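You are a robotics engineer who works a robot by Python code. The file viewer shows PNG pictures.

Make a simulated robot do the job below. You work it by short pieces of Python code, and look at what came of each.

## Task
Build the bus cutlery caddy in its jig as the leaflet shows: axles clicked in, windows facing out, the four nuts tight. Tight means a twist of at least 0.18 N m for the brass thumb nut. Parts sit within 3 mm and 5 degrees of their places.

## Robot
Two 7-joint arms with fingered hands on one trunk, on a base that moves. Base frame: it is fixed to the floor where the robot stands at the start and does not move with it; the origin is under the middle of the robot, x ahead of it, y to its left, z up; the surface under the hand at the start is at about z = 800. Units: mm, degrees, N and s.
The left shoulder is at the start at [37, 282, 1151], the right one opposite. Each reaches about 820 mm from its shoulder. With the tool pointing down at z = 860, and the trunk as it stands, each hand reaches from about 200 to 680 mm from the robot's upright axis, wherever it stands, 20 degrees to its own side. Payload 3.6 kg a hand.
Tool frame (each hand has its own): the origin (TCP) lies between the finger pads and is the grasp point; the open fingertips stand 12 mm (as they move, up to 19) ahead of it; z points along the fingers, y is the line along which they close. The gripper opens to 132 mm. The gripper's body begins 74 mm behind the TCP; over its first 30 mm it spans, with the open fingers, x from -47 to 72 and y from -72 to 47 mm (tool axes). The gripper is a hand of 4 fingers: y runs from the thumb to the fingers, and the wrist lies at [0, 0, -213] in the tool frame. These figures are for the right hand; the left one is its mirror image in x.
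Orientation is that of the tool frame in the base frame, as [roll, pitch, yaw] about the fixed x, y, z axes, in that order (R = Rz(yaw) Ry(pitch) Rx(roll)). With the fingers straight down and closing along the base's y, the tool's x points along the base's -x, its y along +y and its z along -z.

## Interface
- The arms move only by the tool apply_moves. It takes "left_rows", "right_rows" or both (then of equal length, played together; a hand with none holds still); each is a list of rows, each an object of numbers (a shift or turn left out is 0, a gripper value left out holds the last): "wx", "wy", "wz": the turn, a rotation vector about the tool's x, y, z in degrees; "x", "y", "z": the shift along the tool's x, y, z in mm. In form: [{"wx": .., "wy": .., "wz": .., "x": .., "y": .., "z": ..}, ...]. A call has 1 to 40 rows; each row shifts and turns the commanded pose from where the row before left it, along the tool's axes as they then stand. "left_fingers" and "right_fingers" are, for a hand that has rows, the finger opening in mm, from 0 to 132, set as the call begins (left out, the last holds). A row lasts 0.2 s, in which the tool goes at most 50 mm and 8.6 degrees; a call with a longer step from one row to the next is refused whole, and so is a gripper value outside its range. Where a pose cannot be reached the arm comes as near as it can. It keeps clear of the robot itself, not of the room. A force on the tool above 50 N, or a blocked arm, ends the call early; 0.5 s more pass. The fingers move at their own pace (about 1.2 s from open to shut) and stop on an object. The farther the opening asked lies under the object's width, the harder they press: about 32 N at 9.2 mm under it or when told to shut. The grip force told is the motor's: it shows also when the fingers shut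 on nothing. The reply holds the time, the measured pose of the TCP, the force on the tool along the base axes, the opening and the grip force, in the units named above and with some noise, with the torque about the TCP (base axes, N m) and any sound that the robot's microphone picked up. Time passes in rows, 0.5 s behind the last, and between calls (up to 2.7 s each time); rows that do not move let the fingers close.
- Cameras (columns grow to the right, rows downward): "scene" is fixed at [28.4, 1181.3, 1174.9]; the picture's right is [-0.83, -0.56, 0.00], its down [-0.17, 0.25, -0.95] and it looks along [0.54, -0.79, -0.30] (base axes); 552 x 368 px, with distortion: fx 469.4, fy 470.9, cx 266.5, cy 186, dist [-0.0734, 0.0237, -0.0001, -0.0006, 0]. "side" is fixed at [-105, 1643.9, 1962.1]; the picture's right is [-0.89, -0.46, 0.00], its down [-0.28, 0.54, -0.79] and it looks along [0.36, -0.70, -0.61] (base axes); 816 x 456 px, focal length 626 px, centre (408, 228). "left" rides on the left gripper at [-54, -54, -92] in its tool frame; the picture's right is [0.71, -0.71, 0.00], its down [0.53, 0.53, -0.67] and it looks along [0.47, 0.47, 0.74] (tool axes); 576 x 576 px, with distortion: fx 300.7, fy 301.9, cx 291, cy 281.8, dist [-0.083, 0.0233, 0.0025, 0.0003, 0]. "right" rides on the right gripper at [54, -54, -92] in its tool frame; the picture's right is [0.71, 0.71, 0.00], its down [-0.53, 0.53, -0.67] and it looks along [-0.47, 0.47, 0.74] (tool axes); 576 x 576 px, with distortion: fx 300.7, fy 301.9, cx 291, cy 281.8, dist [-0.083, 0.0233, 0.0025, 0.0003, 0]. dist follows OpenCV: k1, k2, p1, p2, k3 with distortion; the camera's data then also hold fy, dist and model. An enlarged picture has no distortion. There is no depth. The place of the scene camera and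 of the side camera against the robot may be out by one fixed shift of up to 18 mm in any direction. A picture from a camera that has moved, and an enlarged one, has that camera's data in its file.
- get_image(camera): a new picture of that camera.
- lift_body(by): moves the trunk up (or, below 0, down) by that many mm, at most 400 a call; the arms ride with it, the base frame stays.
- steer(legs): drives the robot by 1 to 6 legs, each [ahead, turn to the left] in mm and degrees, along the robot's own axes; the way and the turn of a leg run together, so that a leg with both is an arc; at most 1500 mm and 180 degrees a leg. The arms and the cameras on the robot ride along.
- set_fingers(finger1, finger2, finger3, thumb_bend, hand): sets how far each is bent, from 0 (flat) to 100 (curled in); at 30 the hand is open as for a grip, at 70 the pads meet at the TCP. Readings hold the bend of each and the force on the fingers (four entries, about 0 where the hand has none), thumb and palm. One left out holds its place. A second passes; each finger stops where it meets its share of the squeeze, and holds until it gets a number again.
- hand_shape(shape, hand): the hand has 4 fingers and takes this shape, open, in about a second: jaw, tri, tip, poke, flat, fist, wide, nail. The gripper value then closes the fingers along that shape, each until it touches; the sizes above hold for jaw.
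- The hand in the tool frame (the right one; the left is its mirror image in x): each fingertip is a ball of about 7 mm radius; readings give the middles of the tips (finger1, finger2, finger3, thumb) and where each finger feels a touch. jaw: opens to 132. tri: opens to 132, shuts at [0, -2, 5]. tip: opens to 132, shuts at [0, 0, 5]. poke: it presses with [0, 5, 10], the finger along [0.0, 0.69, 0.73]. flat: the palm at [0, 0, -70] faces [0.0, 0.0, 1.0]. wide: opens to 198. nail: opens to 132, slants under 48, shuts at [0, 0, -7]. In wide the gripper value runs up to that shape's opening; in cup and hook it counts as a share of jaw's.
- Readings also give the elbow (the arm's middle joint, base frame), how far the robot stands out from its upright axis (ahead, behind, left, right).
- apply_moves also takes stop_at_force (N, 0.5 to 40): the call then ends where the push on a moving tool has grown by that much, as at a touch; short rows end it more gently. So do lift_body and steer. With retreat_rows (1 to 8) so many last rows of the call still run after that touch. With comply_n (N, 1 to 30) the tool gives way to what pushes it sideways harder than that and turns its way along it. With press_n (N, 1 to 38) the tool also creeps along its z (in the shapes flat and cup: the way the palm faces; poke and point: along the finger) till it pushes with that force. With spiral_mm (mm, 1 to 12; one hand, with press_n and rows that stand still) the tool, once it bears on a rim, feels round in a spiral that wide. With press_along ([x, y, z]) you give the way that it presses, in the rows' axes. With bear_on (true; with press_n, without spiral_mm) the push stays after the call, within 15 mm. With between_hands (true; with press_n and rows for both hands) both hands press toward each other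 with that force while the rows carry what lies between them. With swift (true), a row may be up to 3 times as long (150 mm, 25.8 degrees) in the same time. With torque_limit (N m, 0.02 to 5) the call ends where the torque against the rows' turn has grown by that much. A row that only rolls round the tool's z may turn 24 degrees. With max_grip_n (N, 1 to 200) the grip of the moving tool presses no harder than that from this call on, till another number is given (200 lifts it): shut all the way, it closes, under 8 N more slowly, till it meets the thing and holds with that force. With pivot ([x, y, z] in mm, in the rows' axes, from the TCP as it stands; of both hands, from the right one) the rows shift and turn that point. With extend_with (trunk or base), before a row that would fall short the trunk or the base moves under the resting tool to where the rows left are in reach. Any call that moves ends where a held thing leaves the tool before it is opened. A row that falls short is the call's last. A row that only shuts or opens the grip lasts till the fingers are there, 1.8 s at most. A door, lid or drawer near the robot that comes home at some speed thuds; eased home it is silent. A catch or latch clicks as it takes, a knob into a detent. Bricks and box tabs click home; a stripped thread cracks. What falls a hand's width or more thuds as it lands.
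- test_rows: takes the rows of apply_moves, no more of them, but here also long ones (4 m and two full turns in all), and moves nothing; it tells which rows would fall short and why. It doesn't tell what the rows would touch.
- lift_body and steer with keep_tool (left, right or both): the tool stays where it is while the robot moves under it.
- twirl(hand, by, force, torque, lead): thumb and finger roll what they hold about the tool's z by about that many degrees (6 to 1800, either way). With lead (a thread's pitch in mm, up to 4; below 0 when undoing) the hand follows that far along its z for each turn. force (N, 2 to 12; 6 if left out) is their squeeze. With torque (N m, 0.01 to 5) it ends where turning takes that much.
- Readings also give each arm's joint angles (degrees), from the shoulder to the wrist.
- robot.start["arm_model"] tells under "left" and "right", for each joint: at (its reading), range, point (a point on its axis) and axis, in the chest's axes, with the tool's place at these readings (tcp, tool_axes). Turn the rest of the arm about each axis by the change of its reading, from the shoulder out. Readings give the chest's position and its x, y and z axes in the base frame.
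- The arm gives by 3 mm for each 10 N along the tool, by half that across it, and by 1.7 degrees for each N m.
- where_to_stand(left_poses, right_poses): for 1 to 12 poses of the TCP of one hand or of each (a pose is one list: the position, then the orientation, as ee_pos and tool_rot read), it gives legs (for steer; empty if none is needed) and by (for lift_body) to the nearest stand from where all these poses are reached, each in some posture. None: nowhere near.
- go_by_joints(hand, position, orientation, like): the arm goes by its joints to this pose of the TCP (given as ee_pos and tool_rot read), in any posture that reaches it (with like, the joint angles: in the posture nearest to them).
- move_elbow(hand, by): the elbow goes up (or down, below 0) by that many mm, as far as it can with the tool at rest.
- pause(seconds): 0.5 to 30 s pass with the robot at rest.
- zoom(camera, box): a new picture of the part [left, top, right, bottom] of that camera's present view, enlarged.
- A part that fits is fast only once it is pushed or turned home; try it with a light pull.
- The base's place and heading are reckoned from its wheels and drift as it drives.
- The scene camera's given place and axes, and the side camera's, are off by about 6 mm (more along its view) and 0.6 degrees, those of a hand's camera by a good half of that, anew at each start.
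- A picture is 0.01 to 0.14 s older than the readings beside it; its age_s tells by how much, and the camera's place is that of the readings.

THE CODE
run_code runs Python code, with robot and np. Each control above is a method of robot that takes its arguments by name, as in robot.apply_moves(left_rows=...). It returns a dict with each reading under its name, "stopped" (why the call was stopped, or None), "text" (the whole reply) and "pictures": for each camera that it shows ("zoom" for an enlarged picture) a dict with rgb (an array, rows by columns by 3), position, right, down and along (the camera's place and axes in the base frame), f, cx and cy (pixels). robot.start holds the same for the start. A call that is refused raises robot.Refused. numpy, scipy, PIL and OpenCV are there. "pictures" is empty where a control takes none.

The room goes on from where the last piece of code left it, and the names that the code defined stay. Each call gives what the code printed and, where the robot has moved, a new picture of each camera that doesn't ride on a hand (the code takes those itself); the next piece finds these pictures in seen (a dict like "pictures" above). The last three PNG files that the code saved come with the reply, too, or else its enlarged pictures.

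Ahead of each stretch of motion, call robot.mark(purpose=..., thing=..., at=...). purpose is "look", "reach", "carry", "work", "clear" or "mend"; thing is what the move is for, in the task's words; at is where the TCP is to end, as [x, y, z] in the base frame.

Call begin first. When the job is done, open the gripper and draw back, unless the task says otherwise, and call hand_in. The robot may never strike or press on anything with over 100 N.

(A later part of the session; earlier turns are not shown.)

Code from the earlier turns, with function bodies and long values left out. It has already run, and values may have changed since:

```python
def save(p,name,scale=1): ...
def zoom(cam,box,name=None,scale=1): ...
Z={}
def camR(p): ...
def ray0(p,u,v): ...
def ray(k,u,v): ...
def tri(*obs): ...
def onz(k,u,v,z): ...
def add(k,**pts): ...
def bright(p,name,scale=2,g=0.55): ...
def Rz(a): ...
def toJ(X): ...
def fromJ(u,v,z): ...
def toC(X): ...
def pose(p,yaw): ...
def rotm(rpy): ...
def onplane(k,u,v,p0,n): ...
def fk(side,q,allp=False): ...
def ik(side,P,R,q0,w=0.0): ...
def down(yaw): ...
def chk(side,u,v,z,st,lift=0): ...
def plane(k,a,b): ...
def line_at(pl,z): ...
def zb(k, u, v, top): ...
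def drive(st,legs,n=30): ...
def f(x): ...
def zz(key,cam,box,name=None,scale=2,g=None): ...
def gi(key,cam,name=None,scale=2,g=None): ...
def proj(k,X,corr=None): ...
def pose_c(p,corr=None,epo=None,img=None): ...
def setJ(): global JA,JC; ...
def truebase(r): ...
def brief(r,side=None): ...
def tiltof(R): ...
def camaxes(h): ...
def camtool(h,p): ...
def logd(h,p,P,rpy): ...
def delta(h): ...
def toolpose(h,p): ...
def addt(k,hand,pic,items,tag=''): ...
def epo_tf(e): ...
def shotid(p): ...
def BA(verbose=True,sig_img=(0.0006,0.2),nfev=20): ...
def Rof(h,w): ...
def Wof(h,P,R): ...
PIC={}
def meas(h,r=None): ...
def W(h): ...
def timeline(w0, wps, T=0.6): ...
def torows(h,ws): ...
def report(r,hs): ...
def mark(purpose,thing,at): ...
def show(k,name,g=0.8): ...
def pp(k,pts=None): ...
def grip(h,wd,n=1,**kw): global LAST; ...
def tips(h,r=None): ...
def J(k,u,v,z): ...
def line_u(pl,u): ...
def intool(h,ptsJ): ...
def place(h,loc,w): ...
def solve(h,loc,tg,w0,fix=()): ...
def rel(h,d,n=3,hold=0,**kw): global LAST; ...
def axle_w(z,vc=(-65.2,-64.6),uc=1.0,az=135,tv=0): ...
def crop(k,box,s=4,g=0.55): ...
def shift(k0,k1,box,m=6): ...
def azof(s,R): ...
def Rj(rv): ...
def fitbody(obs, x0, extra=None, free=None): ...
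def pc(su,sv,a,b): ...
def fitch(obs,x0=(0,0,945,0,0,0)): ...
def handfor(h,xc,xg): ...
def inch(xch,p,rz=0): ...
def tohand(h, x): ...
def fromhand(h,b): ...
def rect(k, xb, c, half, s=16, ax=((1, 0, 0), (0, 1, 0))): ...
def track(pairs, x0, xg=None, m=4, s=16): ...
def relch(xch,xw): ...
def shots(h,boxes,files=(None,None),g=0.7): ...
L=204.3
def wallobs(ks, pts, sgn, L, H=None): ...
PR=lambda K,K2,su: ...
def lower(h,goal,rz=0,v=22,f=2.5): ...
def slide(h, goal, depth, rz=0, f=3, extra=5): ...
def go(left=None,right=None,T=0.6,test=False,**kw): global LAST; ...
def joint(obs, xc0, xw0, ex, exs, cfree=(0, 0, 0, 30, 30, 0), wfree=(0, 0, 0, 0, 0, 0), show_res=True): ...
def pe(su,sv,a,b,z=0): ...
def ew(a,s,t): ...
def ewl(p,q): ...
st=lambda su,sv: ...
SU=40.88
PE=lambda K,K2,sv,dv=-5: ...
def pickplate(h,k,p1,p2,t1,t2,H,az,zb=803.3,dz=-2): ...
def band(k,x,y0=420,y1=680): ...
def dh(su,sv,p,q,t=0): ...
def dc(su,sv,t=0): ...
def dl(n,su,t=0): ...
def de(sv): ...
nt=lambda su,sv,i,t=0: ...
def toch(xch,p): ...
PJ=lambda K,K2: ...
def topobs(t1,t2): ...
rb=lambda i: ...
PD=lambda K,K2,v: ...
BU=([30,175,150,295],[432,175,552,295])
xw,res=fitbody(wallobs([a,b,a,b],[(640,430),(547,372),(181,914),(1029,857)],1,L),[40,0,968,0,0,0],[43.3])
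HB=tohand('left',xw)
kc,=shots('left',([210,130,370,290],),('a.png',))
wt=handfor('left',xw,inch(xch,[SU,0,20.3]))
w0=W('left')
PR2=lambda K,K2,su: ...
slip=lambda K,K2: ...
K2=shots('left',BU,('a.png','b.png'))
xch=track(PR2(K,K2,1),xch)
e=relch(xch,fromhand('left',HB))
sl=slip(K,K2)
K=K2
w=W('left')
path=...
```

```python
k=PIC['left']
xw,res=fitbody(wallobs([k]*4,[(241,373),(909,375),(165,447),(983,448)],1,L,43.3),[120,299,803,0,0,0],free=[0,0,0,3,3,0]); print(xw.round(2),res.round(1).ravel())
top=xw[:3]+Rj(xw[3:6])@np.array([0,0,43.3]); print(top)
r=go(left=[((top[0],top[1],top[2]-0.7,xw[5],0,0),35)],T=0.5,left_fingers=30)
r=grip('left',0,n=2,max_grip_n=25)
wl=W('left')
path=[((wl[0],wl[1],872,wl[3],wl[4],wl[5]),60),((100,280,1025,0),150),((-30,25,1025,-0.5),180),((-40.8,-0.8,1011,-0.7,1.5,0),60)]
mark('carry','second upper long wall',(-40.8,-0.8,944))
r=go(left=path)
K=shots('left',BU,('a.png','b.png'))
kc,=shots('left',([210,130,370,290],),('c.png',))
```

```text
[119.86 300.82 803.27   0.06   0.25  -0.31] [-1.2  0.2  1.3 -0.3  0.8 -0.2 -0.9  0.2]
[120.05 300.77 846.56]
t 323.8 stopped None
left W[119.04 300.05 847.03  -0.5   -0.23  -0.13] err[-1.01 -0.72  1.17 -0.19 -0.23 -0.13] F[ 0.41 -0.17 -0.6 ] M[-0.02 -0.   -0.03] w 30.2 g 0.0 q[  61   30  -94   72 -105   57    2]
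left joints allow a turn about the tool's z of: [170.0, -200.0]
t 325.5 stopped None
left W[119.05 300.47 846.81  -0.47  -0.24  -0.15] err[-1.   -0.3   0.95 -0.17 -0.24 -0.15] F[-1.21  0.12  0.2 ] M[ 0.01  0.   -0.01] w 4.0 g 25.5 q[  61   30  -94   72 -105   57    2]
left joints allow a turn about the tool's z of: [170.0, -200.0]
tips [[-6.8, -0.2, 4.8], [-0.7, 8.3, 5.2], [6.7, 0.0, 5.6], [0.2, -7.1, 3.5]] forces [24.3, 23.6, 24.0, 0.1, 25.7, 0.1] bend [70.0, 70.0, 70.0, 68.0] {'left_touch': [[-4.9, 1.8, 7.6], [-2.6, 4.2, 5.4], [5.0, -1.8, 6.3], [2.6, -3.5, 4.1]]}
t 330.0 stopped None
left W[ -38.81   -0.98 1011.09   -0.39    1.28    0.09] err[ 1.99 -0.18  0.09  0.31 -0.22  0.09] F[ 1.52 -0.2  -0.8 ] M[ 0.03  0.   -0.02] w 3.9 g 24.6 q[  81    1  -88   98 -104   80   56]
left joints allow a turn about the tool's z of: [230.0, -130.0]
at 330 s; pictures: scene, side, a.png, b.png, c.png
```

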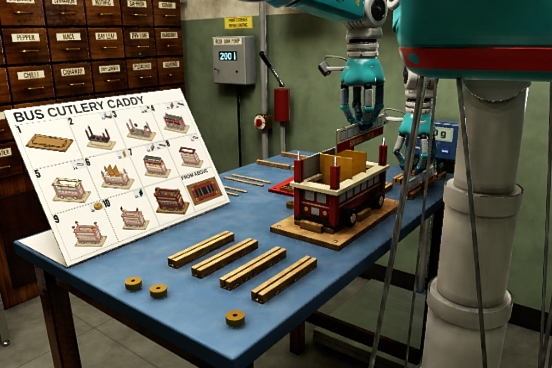

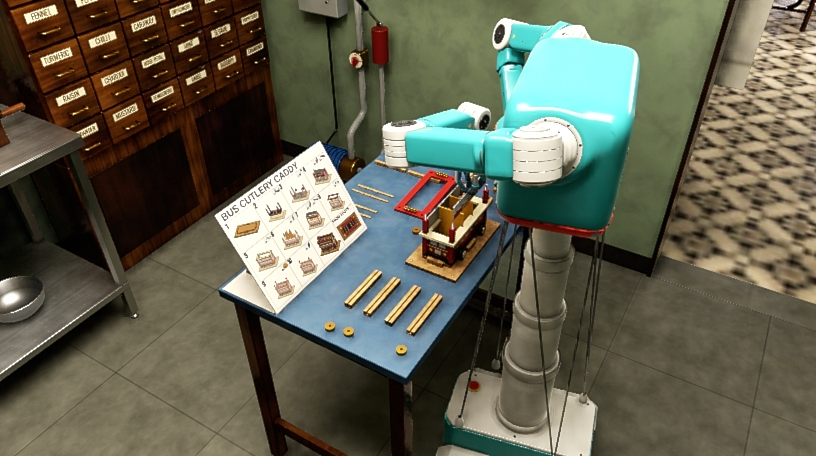

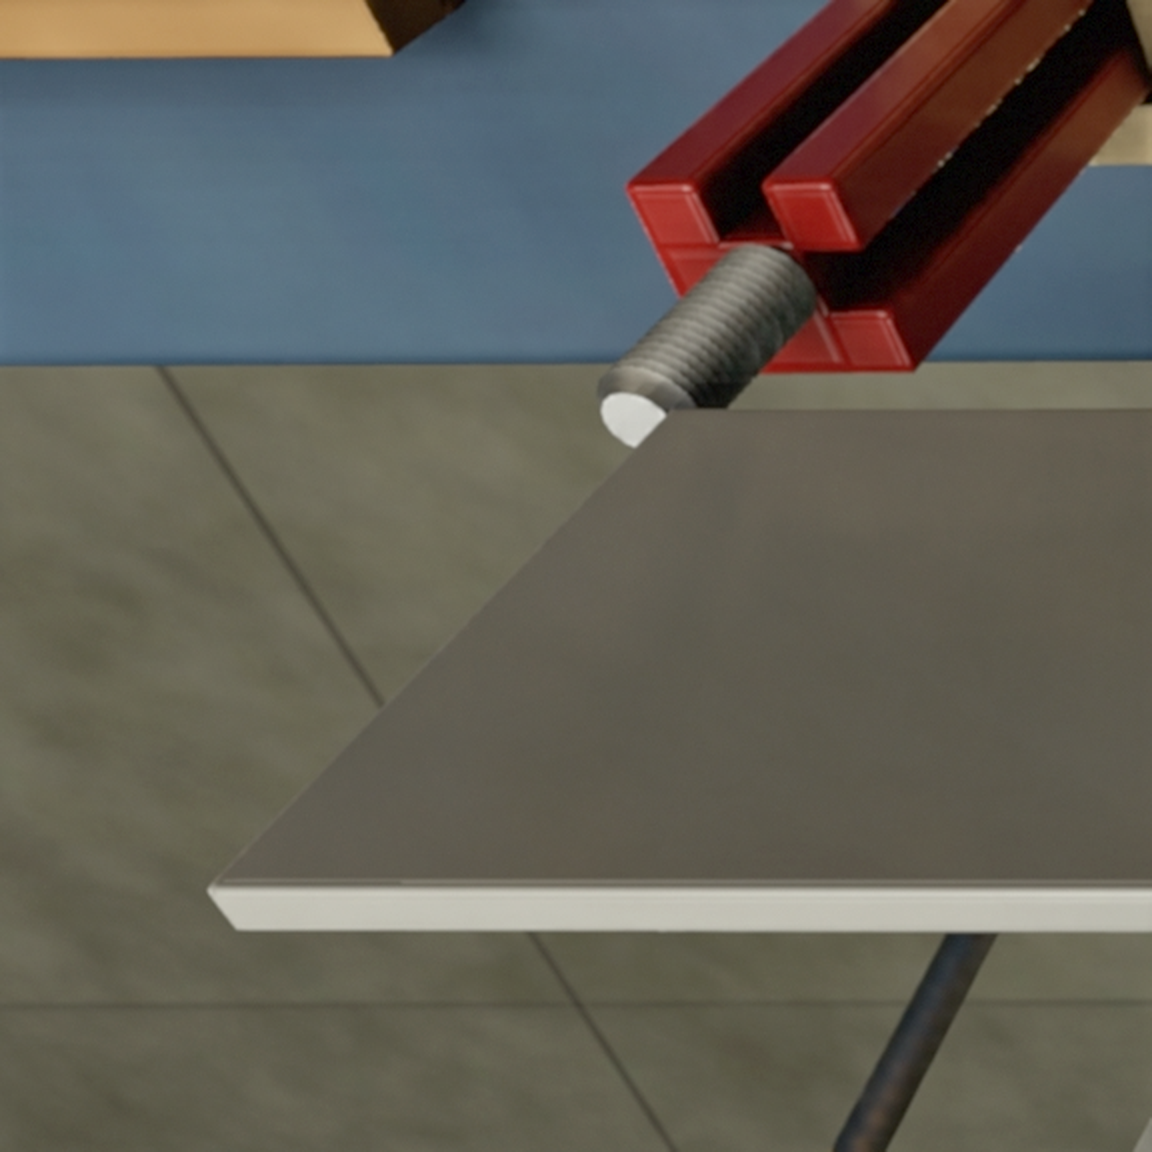

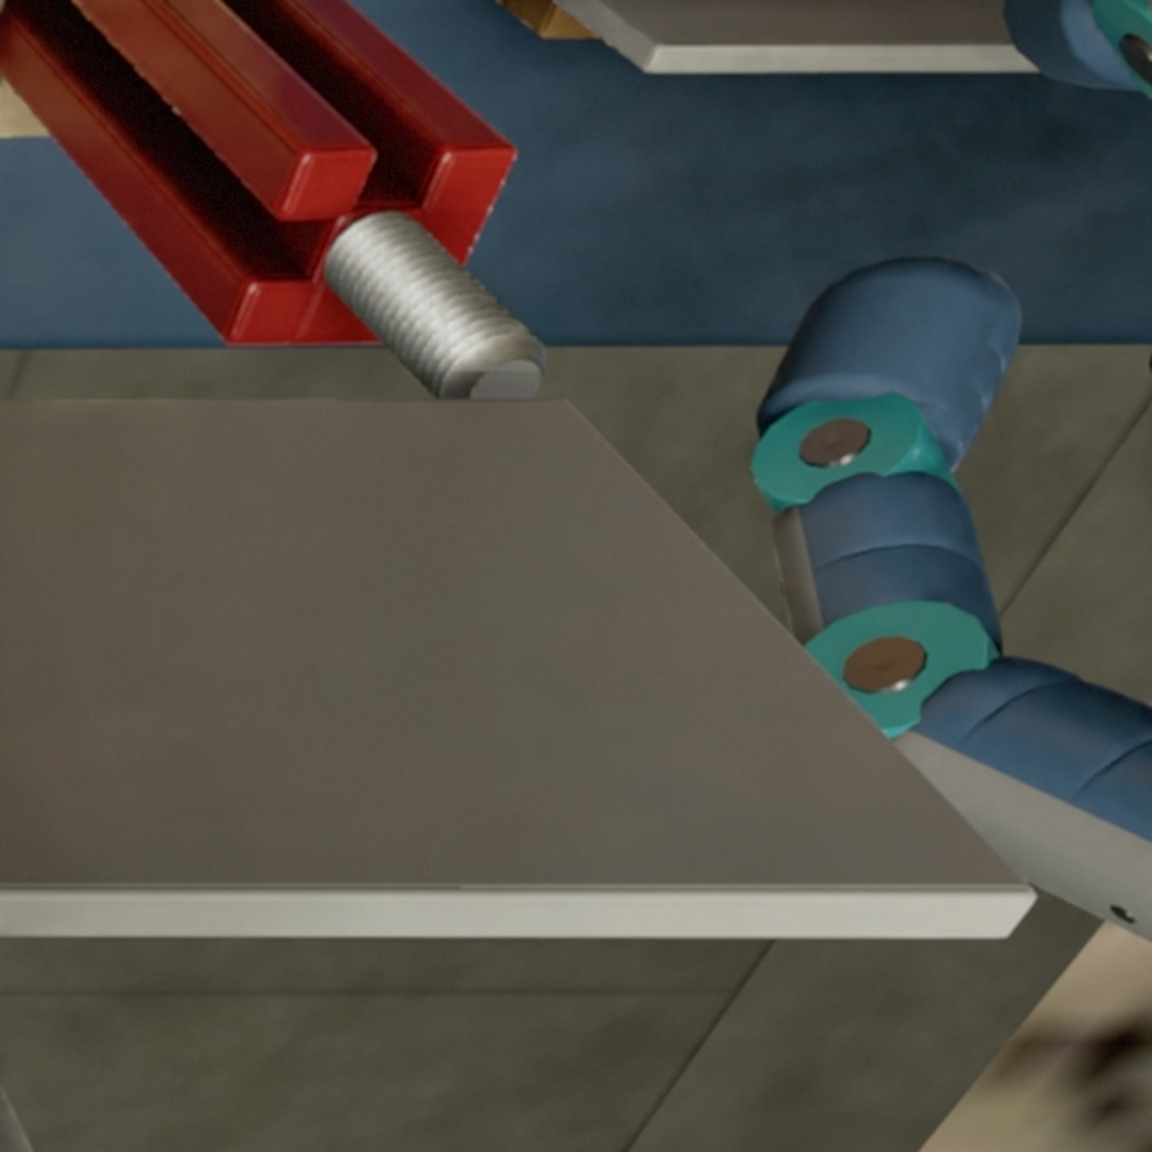

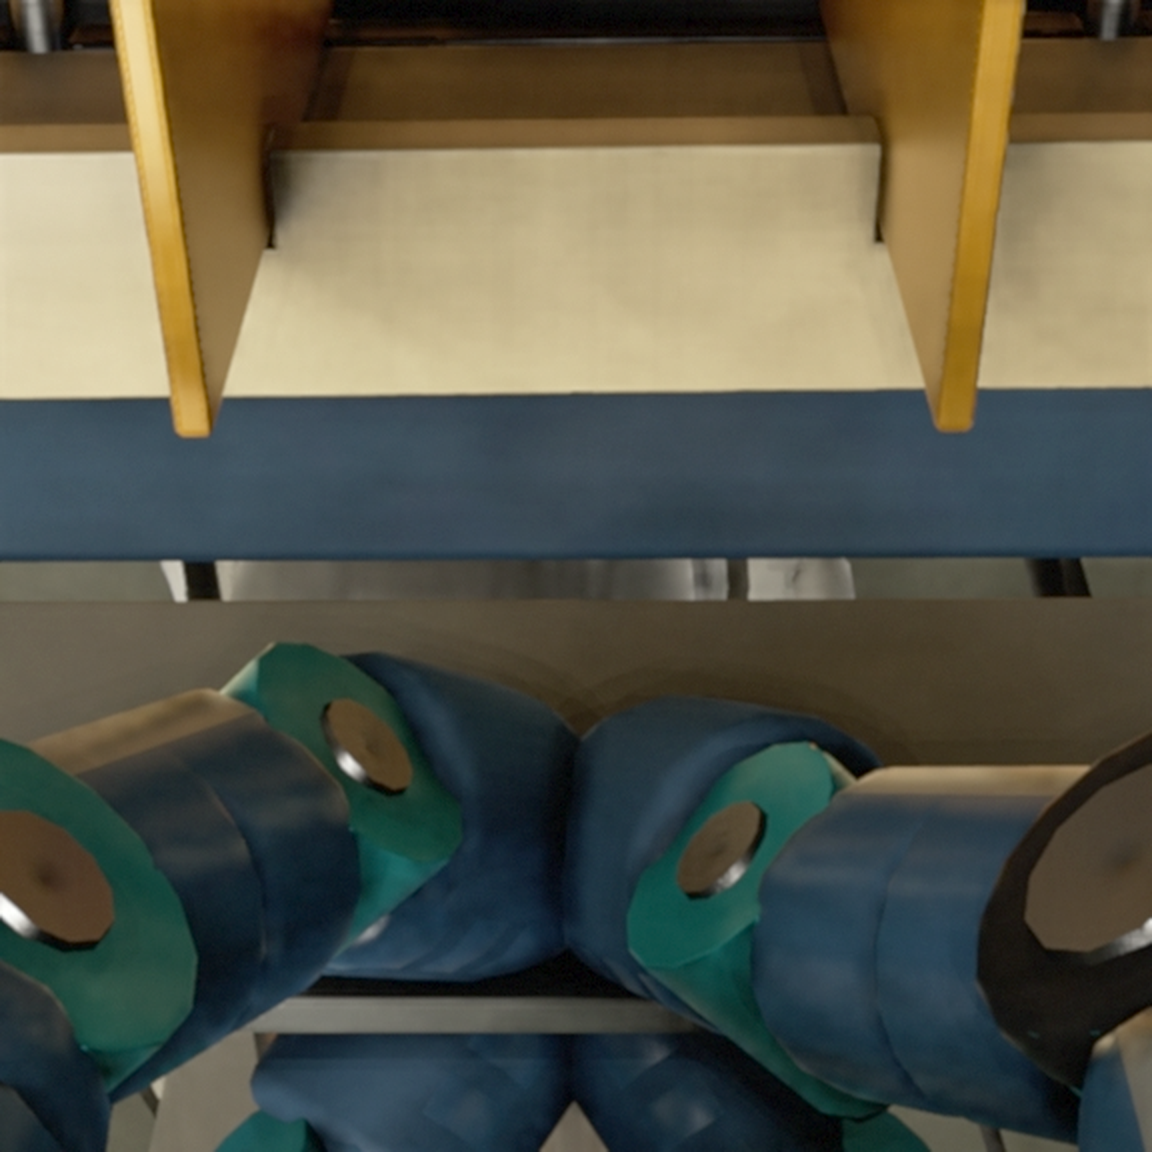

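```python
import inspect
print(K, kc, xch, L)
print(W('left'), W('right'))
```

```text
<lambda> (K, K2, su)
<lambda> (K, K2)
['l_80', 'l_81'] l_82 [ -0.74  -0.82 946.69  -0.     0.     0.2 ] 204.3
[ -38.81   -0.98 1011.09   -0.39    1.28    0.09] [ -68.14 -229.9   881.05  360.55   -0.11   -0.46]
at 330 s; pictures: none, as the robot has not moved
```

```python
print(wallobs(['l_80','l_81','l_80','l_81'],[(672,409),(567,399),(205,887),(1039,891)],1,L))
print(pc(-1,1,6.8,6.8))
```

```text
[('l_80', (672, 409), <function wallobs.<locals>.<lambda> at 0x7ffb7e75ae80>), ('l_81', (567, 399), <function wallobs.<locals>.<lambda> at 0x7ffb7e837060>), ('l_80', (205, 887), <function wallobs.<locals>.<lambda> at 0x7ffb7e836d40>), ('l_81', (1039, 891), <function wallobs.<locals>.<lambda> at 0x7ffb7e836660>)]
[-34.080000000000005, 112.73, 0]
at 330 s; pictures: none, as the robot has not moved
```

```python
a,b=K
obs=[(a,p,pc(-1,1,*q)) for p,q in [((626,185),(6.8,6.8)),((693,184),(6.8,2.25)),((762,183),(6.8,-2.25)),((835,182),(6.8,-6.8)),((862,250),(2.25,-6.8)),((889,310),(-2.25,-6.8)),((916,372),(-6.8,-6.8))]]
obs+=[(b,p,pc(-1,-1,*q)) for p,q in [((302,151),(6.8,6.8)),((377,150),(6.8,2.25)),((444,149),(6.8,-2.25)),((519,149),(6.8,-6.8)),((275,220),(2.25,6.8)),((249,281),(-2.25,6.8)),((224,343),(-6.8,6.8))]]
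xch=fitch(obs)
xw,res=fitbody(wallobs([a,b,a,b],[(672,409),(567,399),(205,887),(1039,891)],1,L),[-40,0,968,0,0,0],[43.3])
print(xw.round(2),res.round(0))
print(relch(xch,xw[:6]))
HB=tohand('left',xw[:6])
wt=handfor('left',xw[:6],inch(xch,[-SU,0,20.3])); print(wt)
```

```text
chassis [ -0.62   0.54 945.46  -0.    -0.     0.28] res [-2. -0.  1.  0.  1.  0. -2.  1.  0. -2.  1.  1.  1. -0.  1. -0. -2.  0.  1.  1. -2. -0.  1. -2.  1.  1.  0.  1.]
[-39.46  -1.55 969.78  -0.97  -0.29   0.44  43.49] [[-1.  1.]
 [-1. -1.]
 [ 1. -1.]
 [ 1.  1.]]
[-38.86  -1.9   24.32  -0.97  -0.29   0.16]
[ -40.63    0.21 1007.06   -0.54    1.57   -0.88]
at 330 s; pictures: none, as the robot has not moved
```

```python
mark('carry','near upper long wall',(-SU,0,945))
r=go(left=[(tuple(wt),20)],T=0.4)
K2=shots('left',BU,('a.png','b.png'))
xch=track(PR2(K,K2,-1),xch)
print(relch(xch,fromhand('left',HB)).round(2)); print(slip(K,K2))
```

```text
t 331.3 stopped None
left W[ -40.25   -0.71 1008.42   -0.44    1.98   -0.62] err[ 0.38 -0.91  1.36  0.1   0.41  0.26] F[ 0.07  0.51 -0.4 ] M[-0.02 -0.02  0.  ] w 4.1 g 24.7 q[  80    1  -88   97 -103   80   55]
left joints allow a turn about the tool's z of: [220.0, -130.0]
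chassis [  0.09  -1.16 947.17  -0.    -0.     0.18] match [0.99, 0.98]
[-41.5    0.53  19.95  -0.25   0.41   0.21]
[6.   0.25 1.   6.   3.25 0.73]
at 331 s; pictures: scene, side, a.png, b.png
```

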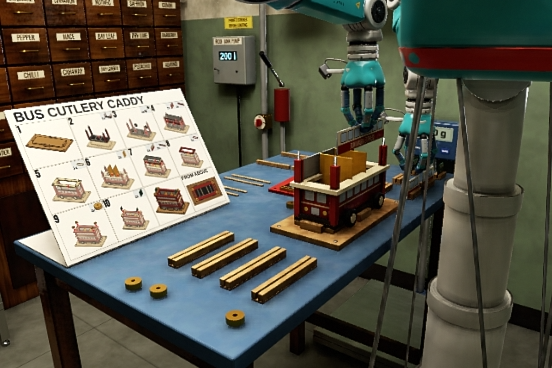

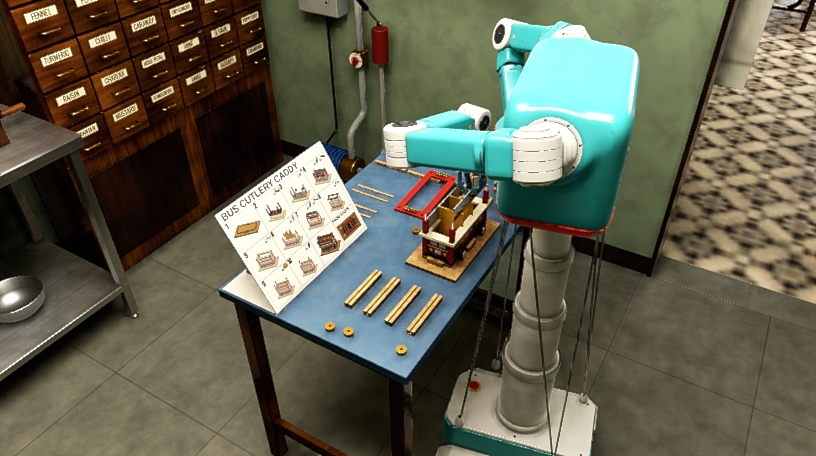

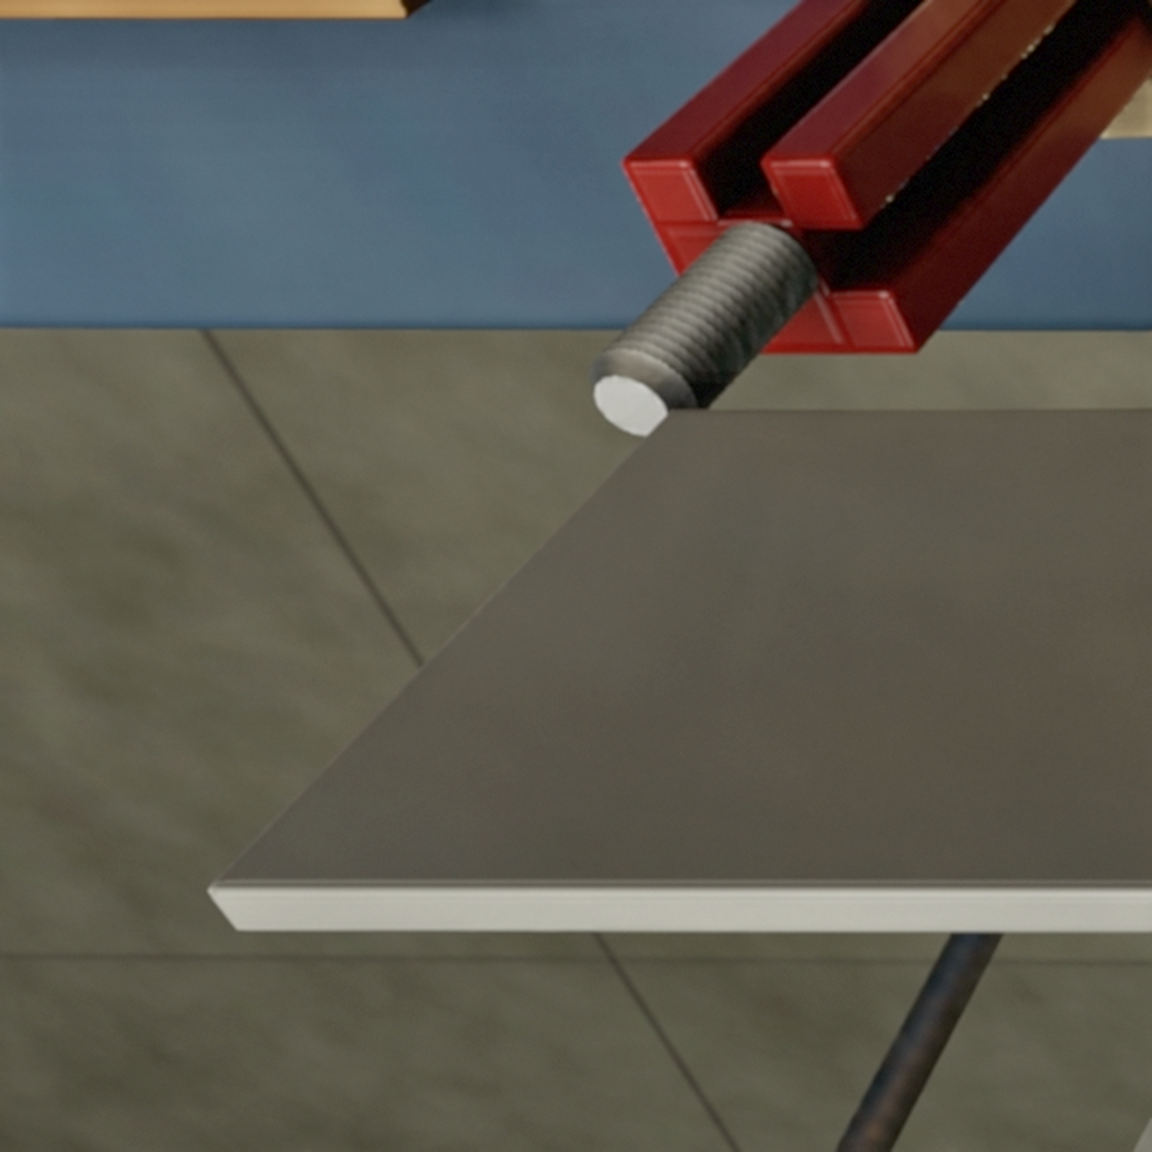

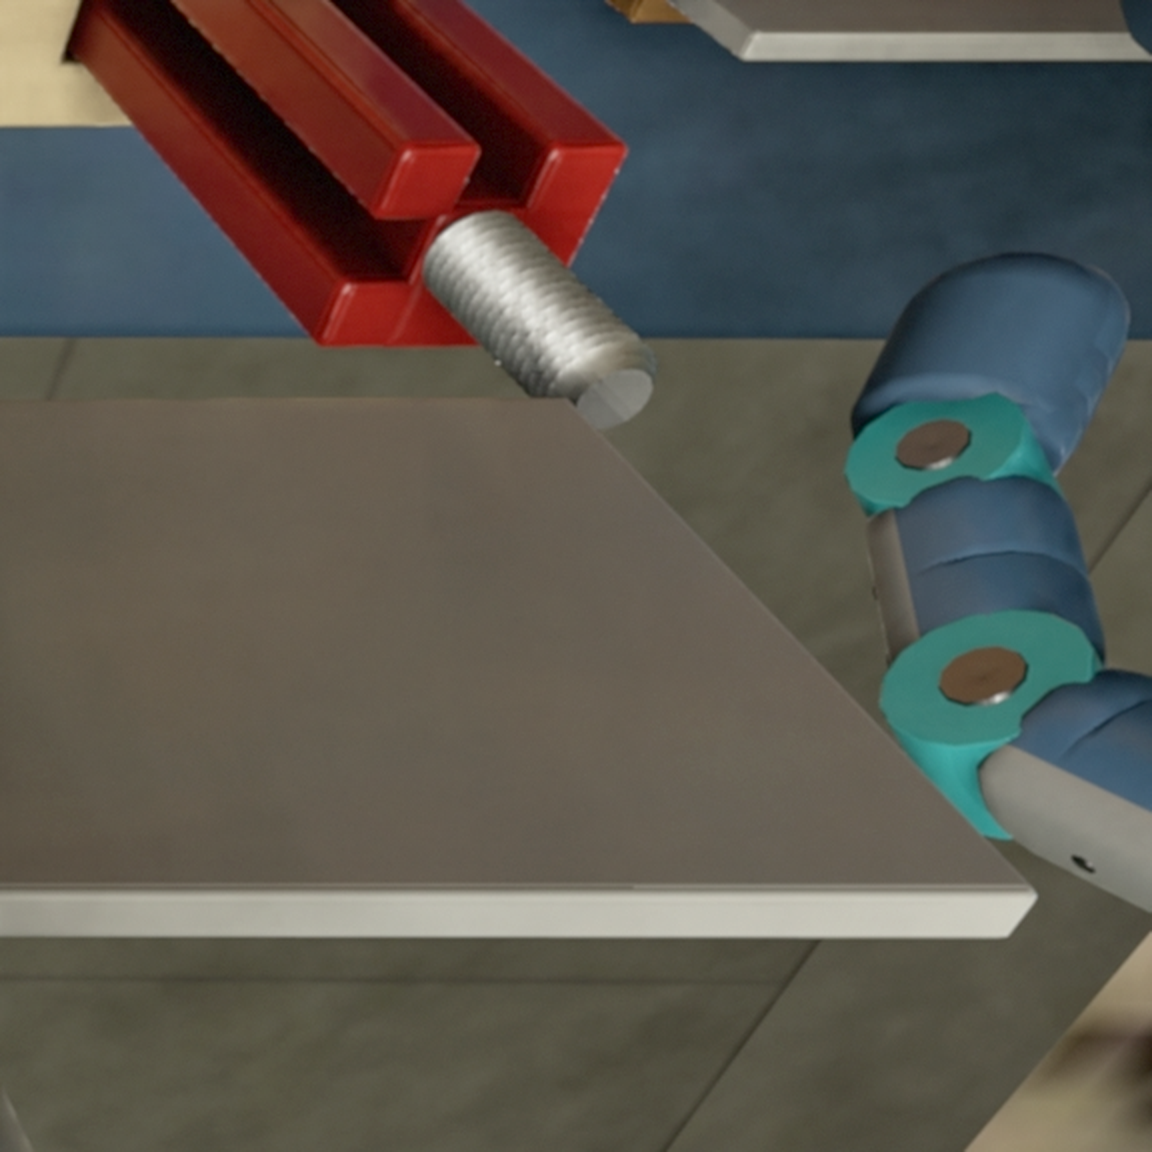

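```python
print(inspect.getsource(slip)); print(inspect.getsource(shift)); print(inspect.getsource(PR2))
from PIL import Image
def crop(k,x,y,r=60): return Z[k]['rgb'][max(0,y-r):y+r,max(0,x-r):x+r]
rows=[]
for KK in (K,K2):
    rows.append(np.hstack([crop(KK[0],672,409),crop(KK[1],567,399),crop(KK[0],205,887),crop(KK[1],1039,891)]))
Image.fromarray(np.vstack(rows).astype('uint8')).resize((1440,720)).save('a.png')
```

```text
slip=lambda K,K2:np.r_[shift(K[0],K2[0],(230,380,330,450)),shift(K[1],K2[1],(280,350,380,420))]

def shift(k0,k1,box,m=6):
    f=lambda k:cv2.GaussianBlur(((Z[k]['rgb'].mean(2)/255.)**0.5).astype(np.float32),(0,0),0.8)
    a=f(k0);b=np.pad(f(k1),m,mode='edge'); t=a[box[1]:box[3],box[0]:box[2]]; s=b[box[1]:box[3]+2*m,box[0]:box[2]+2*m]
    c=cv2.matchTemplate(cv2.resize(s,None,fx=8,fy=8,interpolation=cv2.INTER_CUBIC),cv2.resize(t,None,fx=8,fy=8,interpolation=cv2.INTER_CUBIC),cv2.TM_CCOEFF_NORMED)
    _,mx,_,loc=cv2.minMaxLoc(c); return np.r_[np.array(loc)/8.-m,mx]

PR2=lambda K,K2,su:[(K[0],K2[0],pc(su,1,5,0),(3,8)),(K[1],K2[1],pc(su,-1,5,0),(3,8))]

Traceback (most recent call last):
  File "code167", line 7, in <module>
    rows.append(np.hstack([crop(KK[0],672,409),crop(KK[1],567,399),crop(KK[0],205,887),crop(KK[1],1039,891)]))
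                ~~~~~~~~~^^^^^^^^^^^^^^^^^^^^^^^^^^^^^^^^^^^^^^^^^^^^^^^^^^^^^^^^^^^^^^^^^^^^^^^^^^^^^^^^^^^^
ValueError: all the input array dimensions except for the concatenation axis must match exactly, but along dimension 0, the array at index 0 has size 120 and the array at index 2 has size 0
at 331 s; pictures: none, as the robot has not moved
```

```python
print(Z[K[0]]['rgb'].shape)
print(shift(K[0],K2[0],(95,425,140,470)),shift(K[1],K2[1],(480,425,525,475)))
def crop(k,x,y,r=30): x//=2;y//=2; return Z[k]['rgb'][y-r:y+r,x-r:x+r]
rows=[]
for KK in (K,K2):
    rows.append(np.hstack([crop(KK[0],672,409),crop(KK[1],567,399),crop(KK[0],205,887),crop(KK[1],1039,891)]))
Image.fromarray(np.vstack(rows).astype('uint8')).resize((1440,720),Image.BICUBIC).save('a.png')
```

```text
(576, 576, 3)
[0.12 0.12 1.  ] [ 0.5  -0.12  0.95]
at 331 s; pictures: a.png
```

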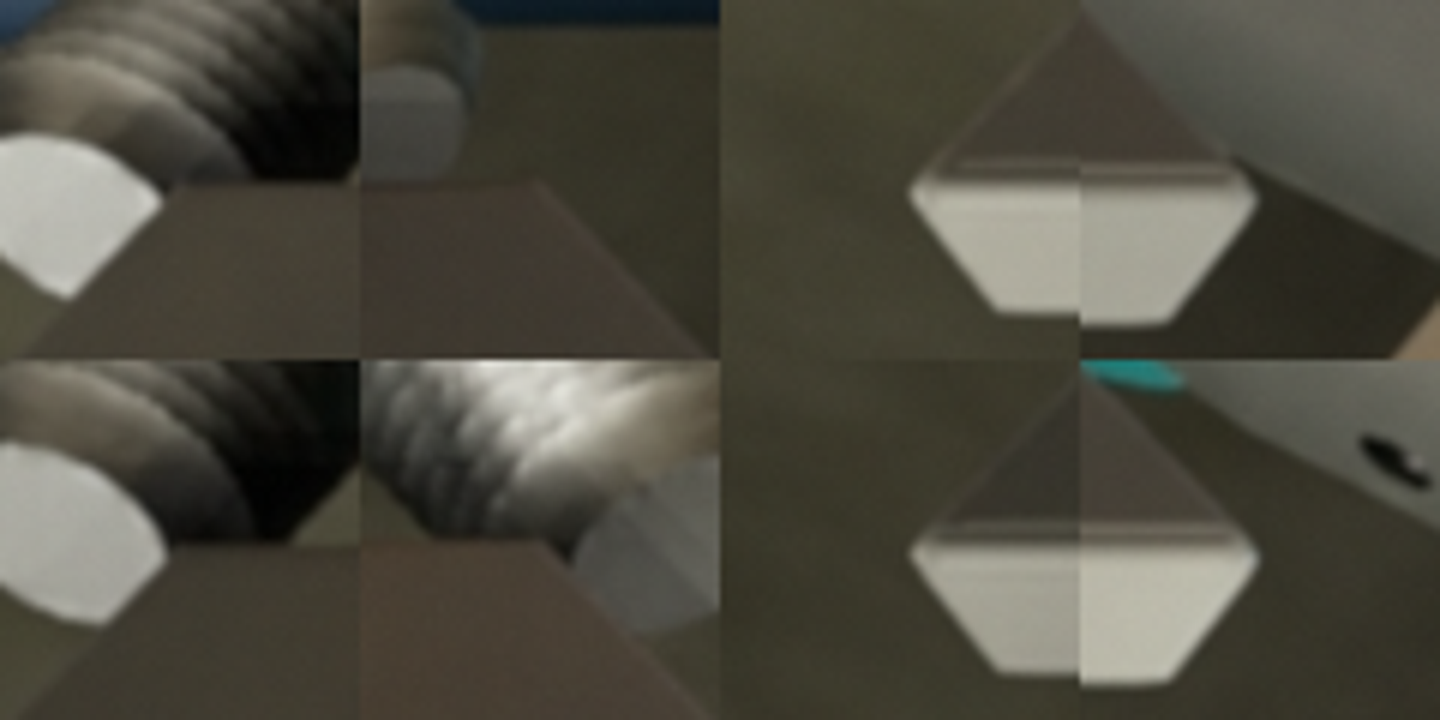

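```python
slipU=lambda K,K2:np.r_[shift(K[0],K2[0],(95,425,140,470)),shift(K[1],K2[1],(480,425,525,475))]
r=lower('left',[-SU,0,3.0])
K3=shots('left',BU,('a.png','b.png'))
xch=track(PR2(K,K3,-1),fitch(obs),xg=xch)
print(relch(xch,fromhand('left',HB)).round(2)); print(slipU(K,K3))
```

```text
move [  0.33  -0.72 -16.94  -0.2   -0.41  -0.26]
t 333.2 stopped None
left W[-40.83  -0.04 989.16  -0.97   1.68  -1.01] err[-0.91  1.39 -2.31 -0.33  0.11 -0.13] F[ 0.14 -0.59 -0.2 ] M[-0.    0.02 -0.04] w 4.0 g 24.9 q[  79    0  -90   95 -105   78   54]
left joints allow a turn about the tool's z of: [220.0, -130.0]
chassis [ -0.62   0.54 945.46  -0.    -0.     0.28] res [-2. -0.  1.  0.  1.  0. -2.  1.  0. -2.  1.  1.  1. -0.  1. -0. -2.  0.  1.  1. -2. -0.  1. -2.  1.  1.  0.  1.]
chassis [ -0.93   0.22 945.29  -0.    -0.     0.18] match [0.97, 0.95]
[-40.85   0.09   2.57   0.12   0.12  -0.33]
[-0.75  1.25  1.   -0.5  -1.5   0.96]
at 333 s; pictures: scene, side, a.png, b.png
```

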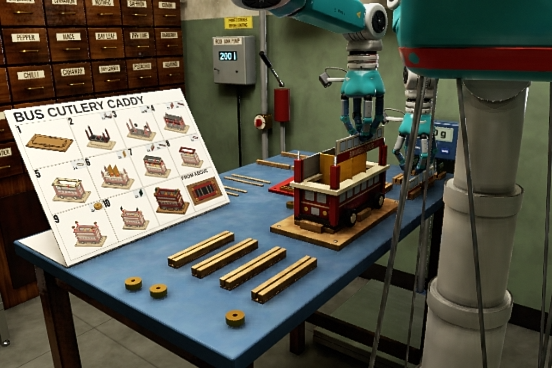

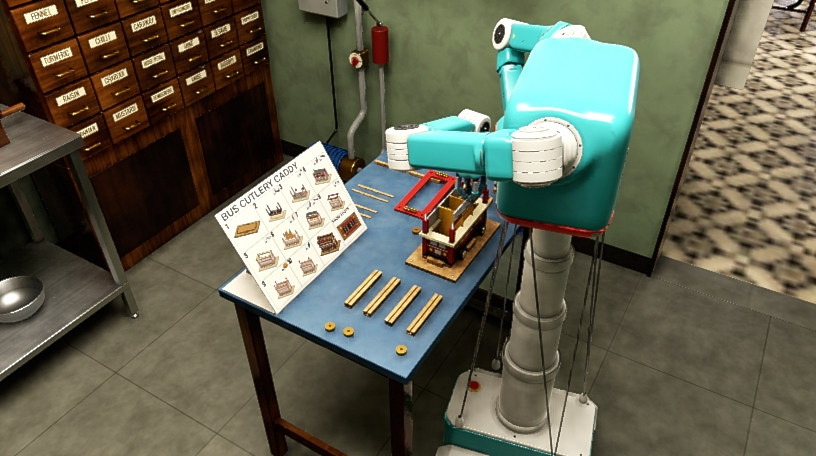

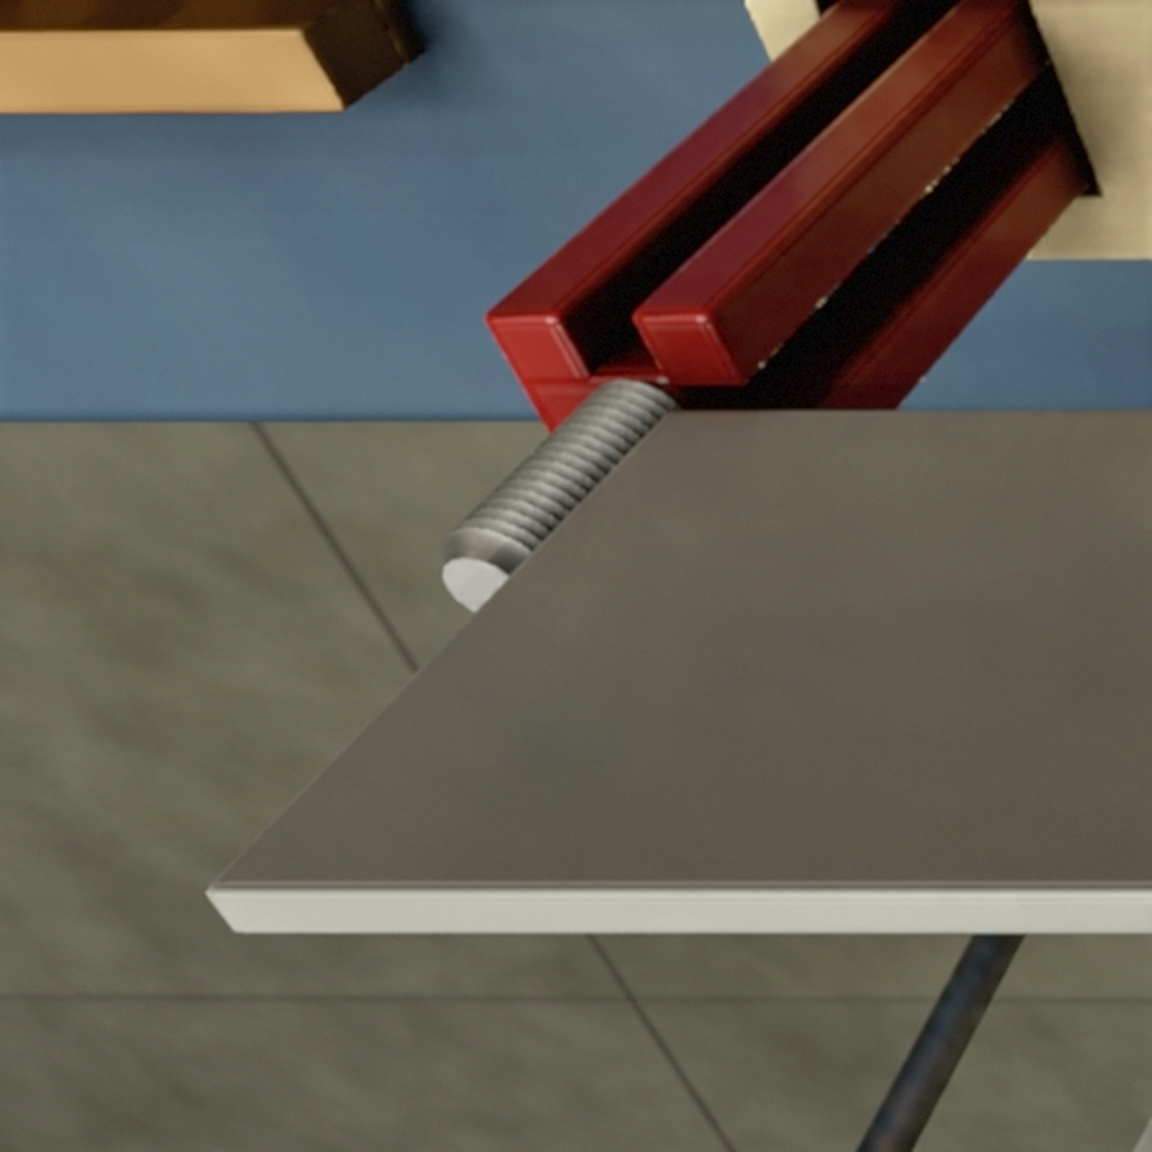

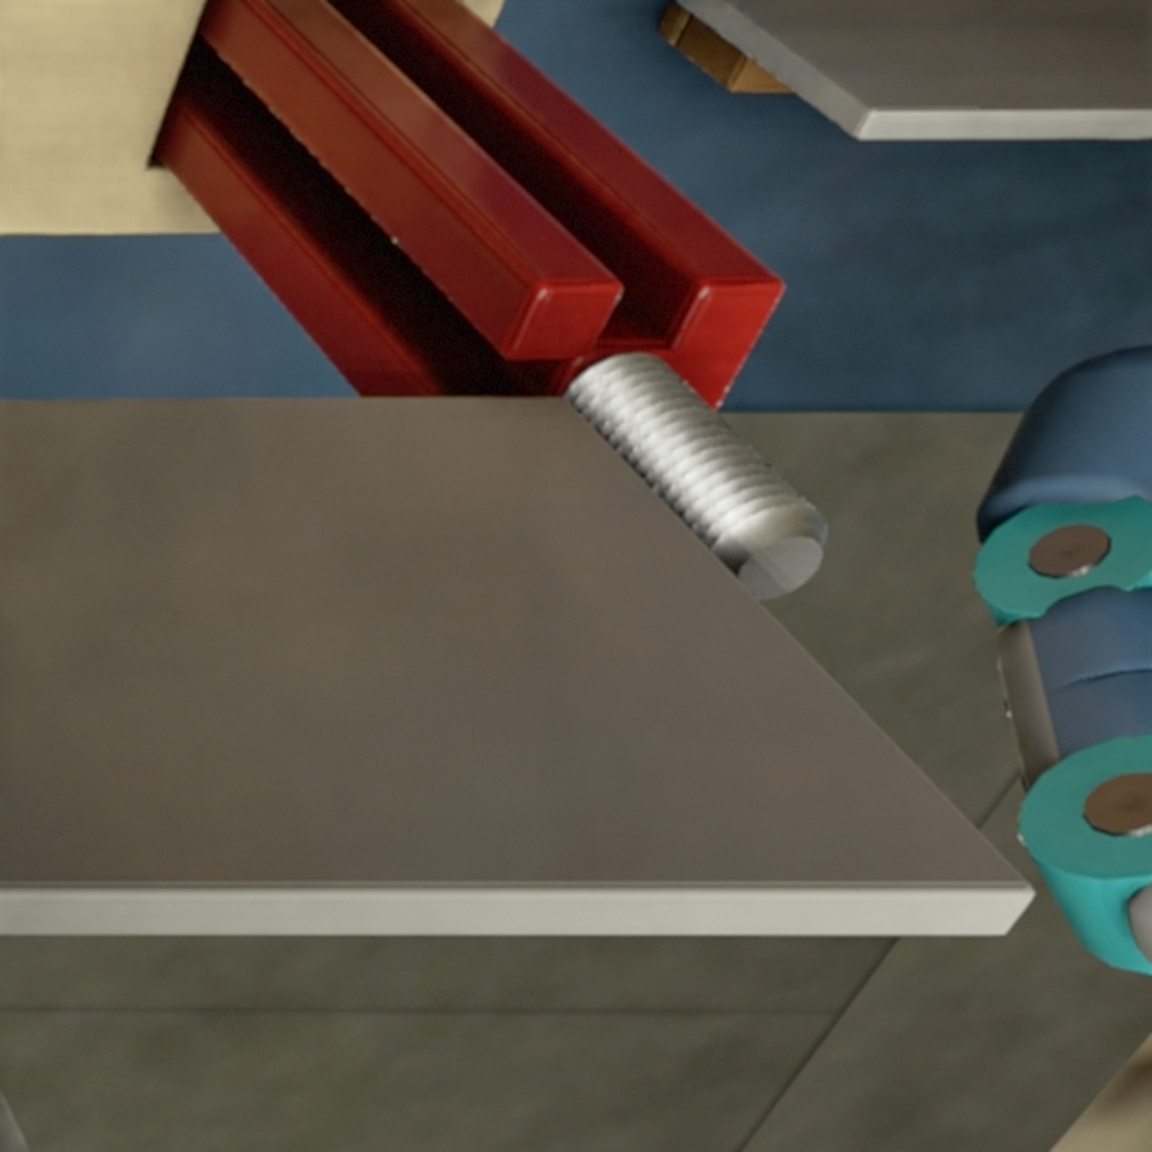

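```python
r=slide('left',[-SU,0,1.0],43,extra=0,f=2.5)
print(relch(xch,fromhand('left',HB)).round(2))
gi('left','a.png') if False else None
K4=shots('left',BU,('a.png','b.png'))
```

```text
move [-0.11 -0.   -1.57  0.33 -0.11  0.13]
t 336.6 stopped None
left W[-41.87  -2.02 943.62  -0.62   1.66  -1.1 ] err[-0.92 -1.97  0.02  0.02  0.09 -0.22] F[0.15 0.71 0.3 ] M[ 0.02 -0.01 -0.02] w 4.0 g 25.0 q[  75   -2  -95   90 -108   75   53]
left joints allow a turn about the tool's z of: [160.0, -130.0]
[-41.87  -1.81 -42.97   0.22   0.09   0.01]
at 337 s; pictures: scene, side, a.png, b.png
```

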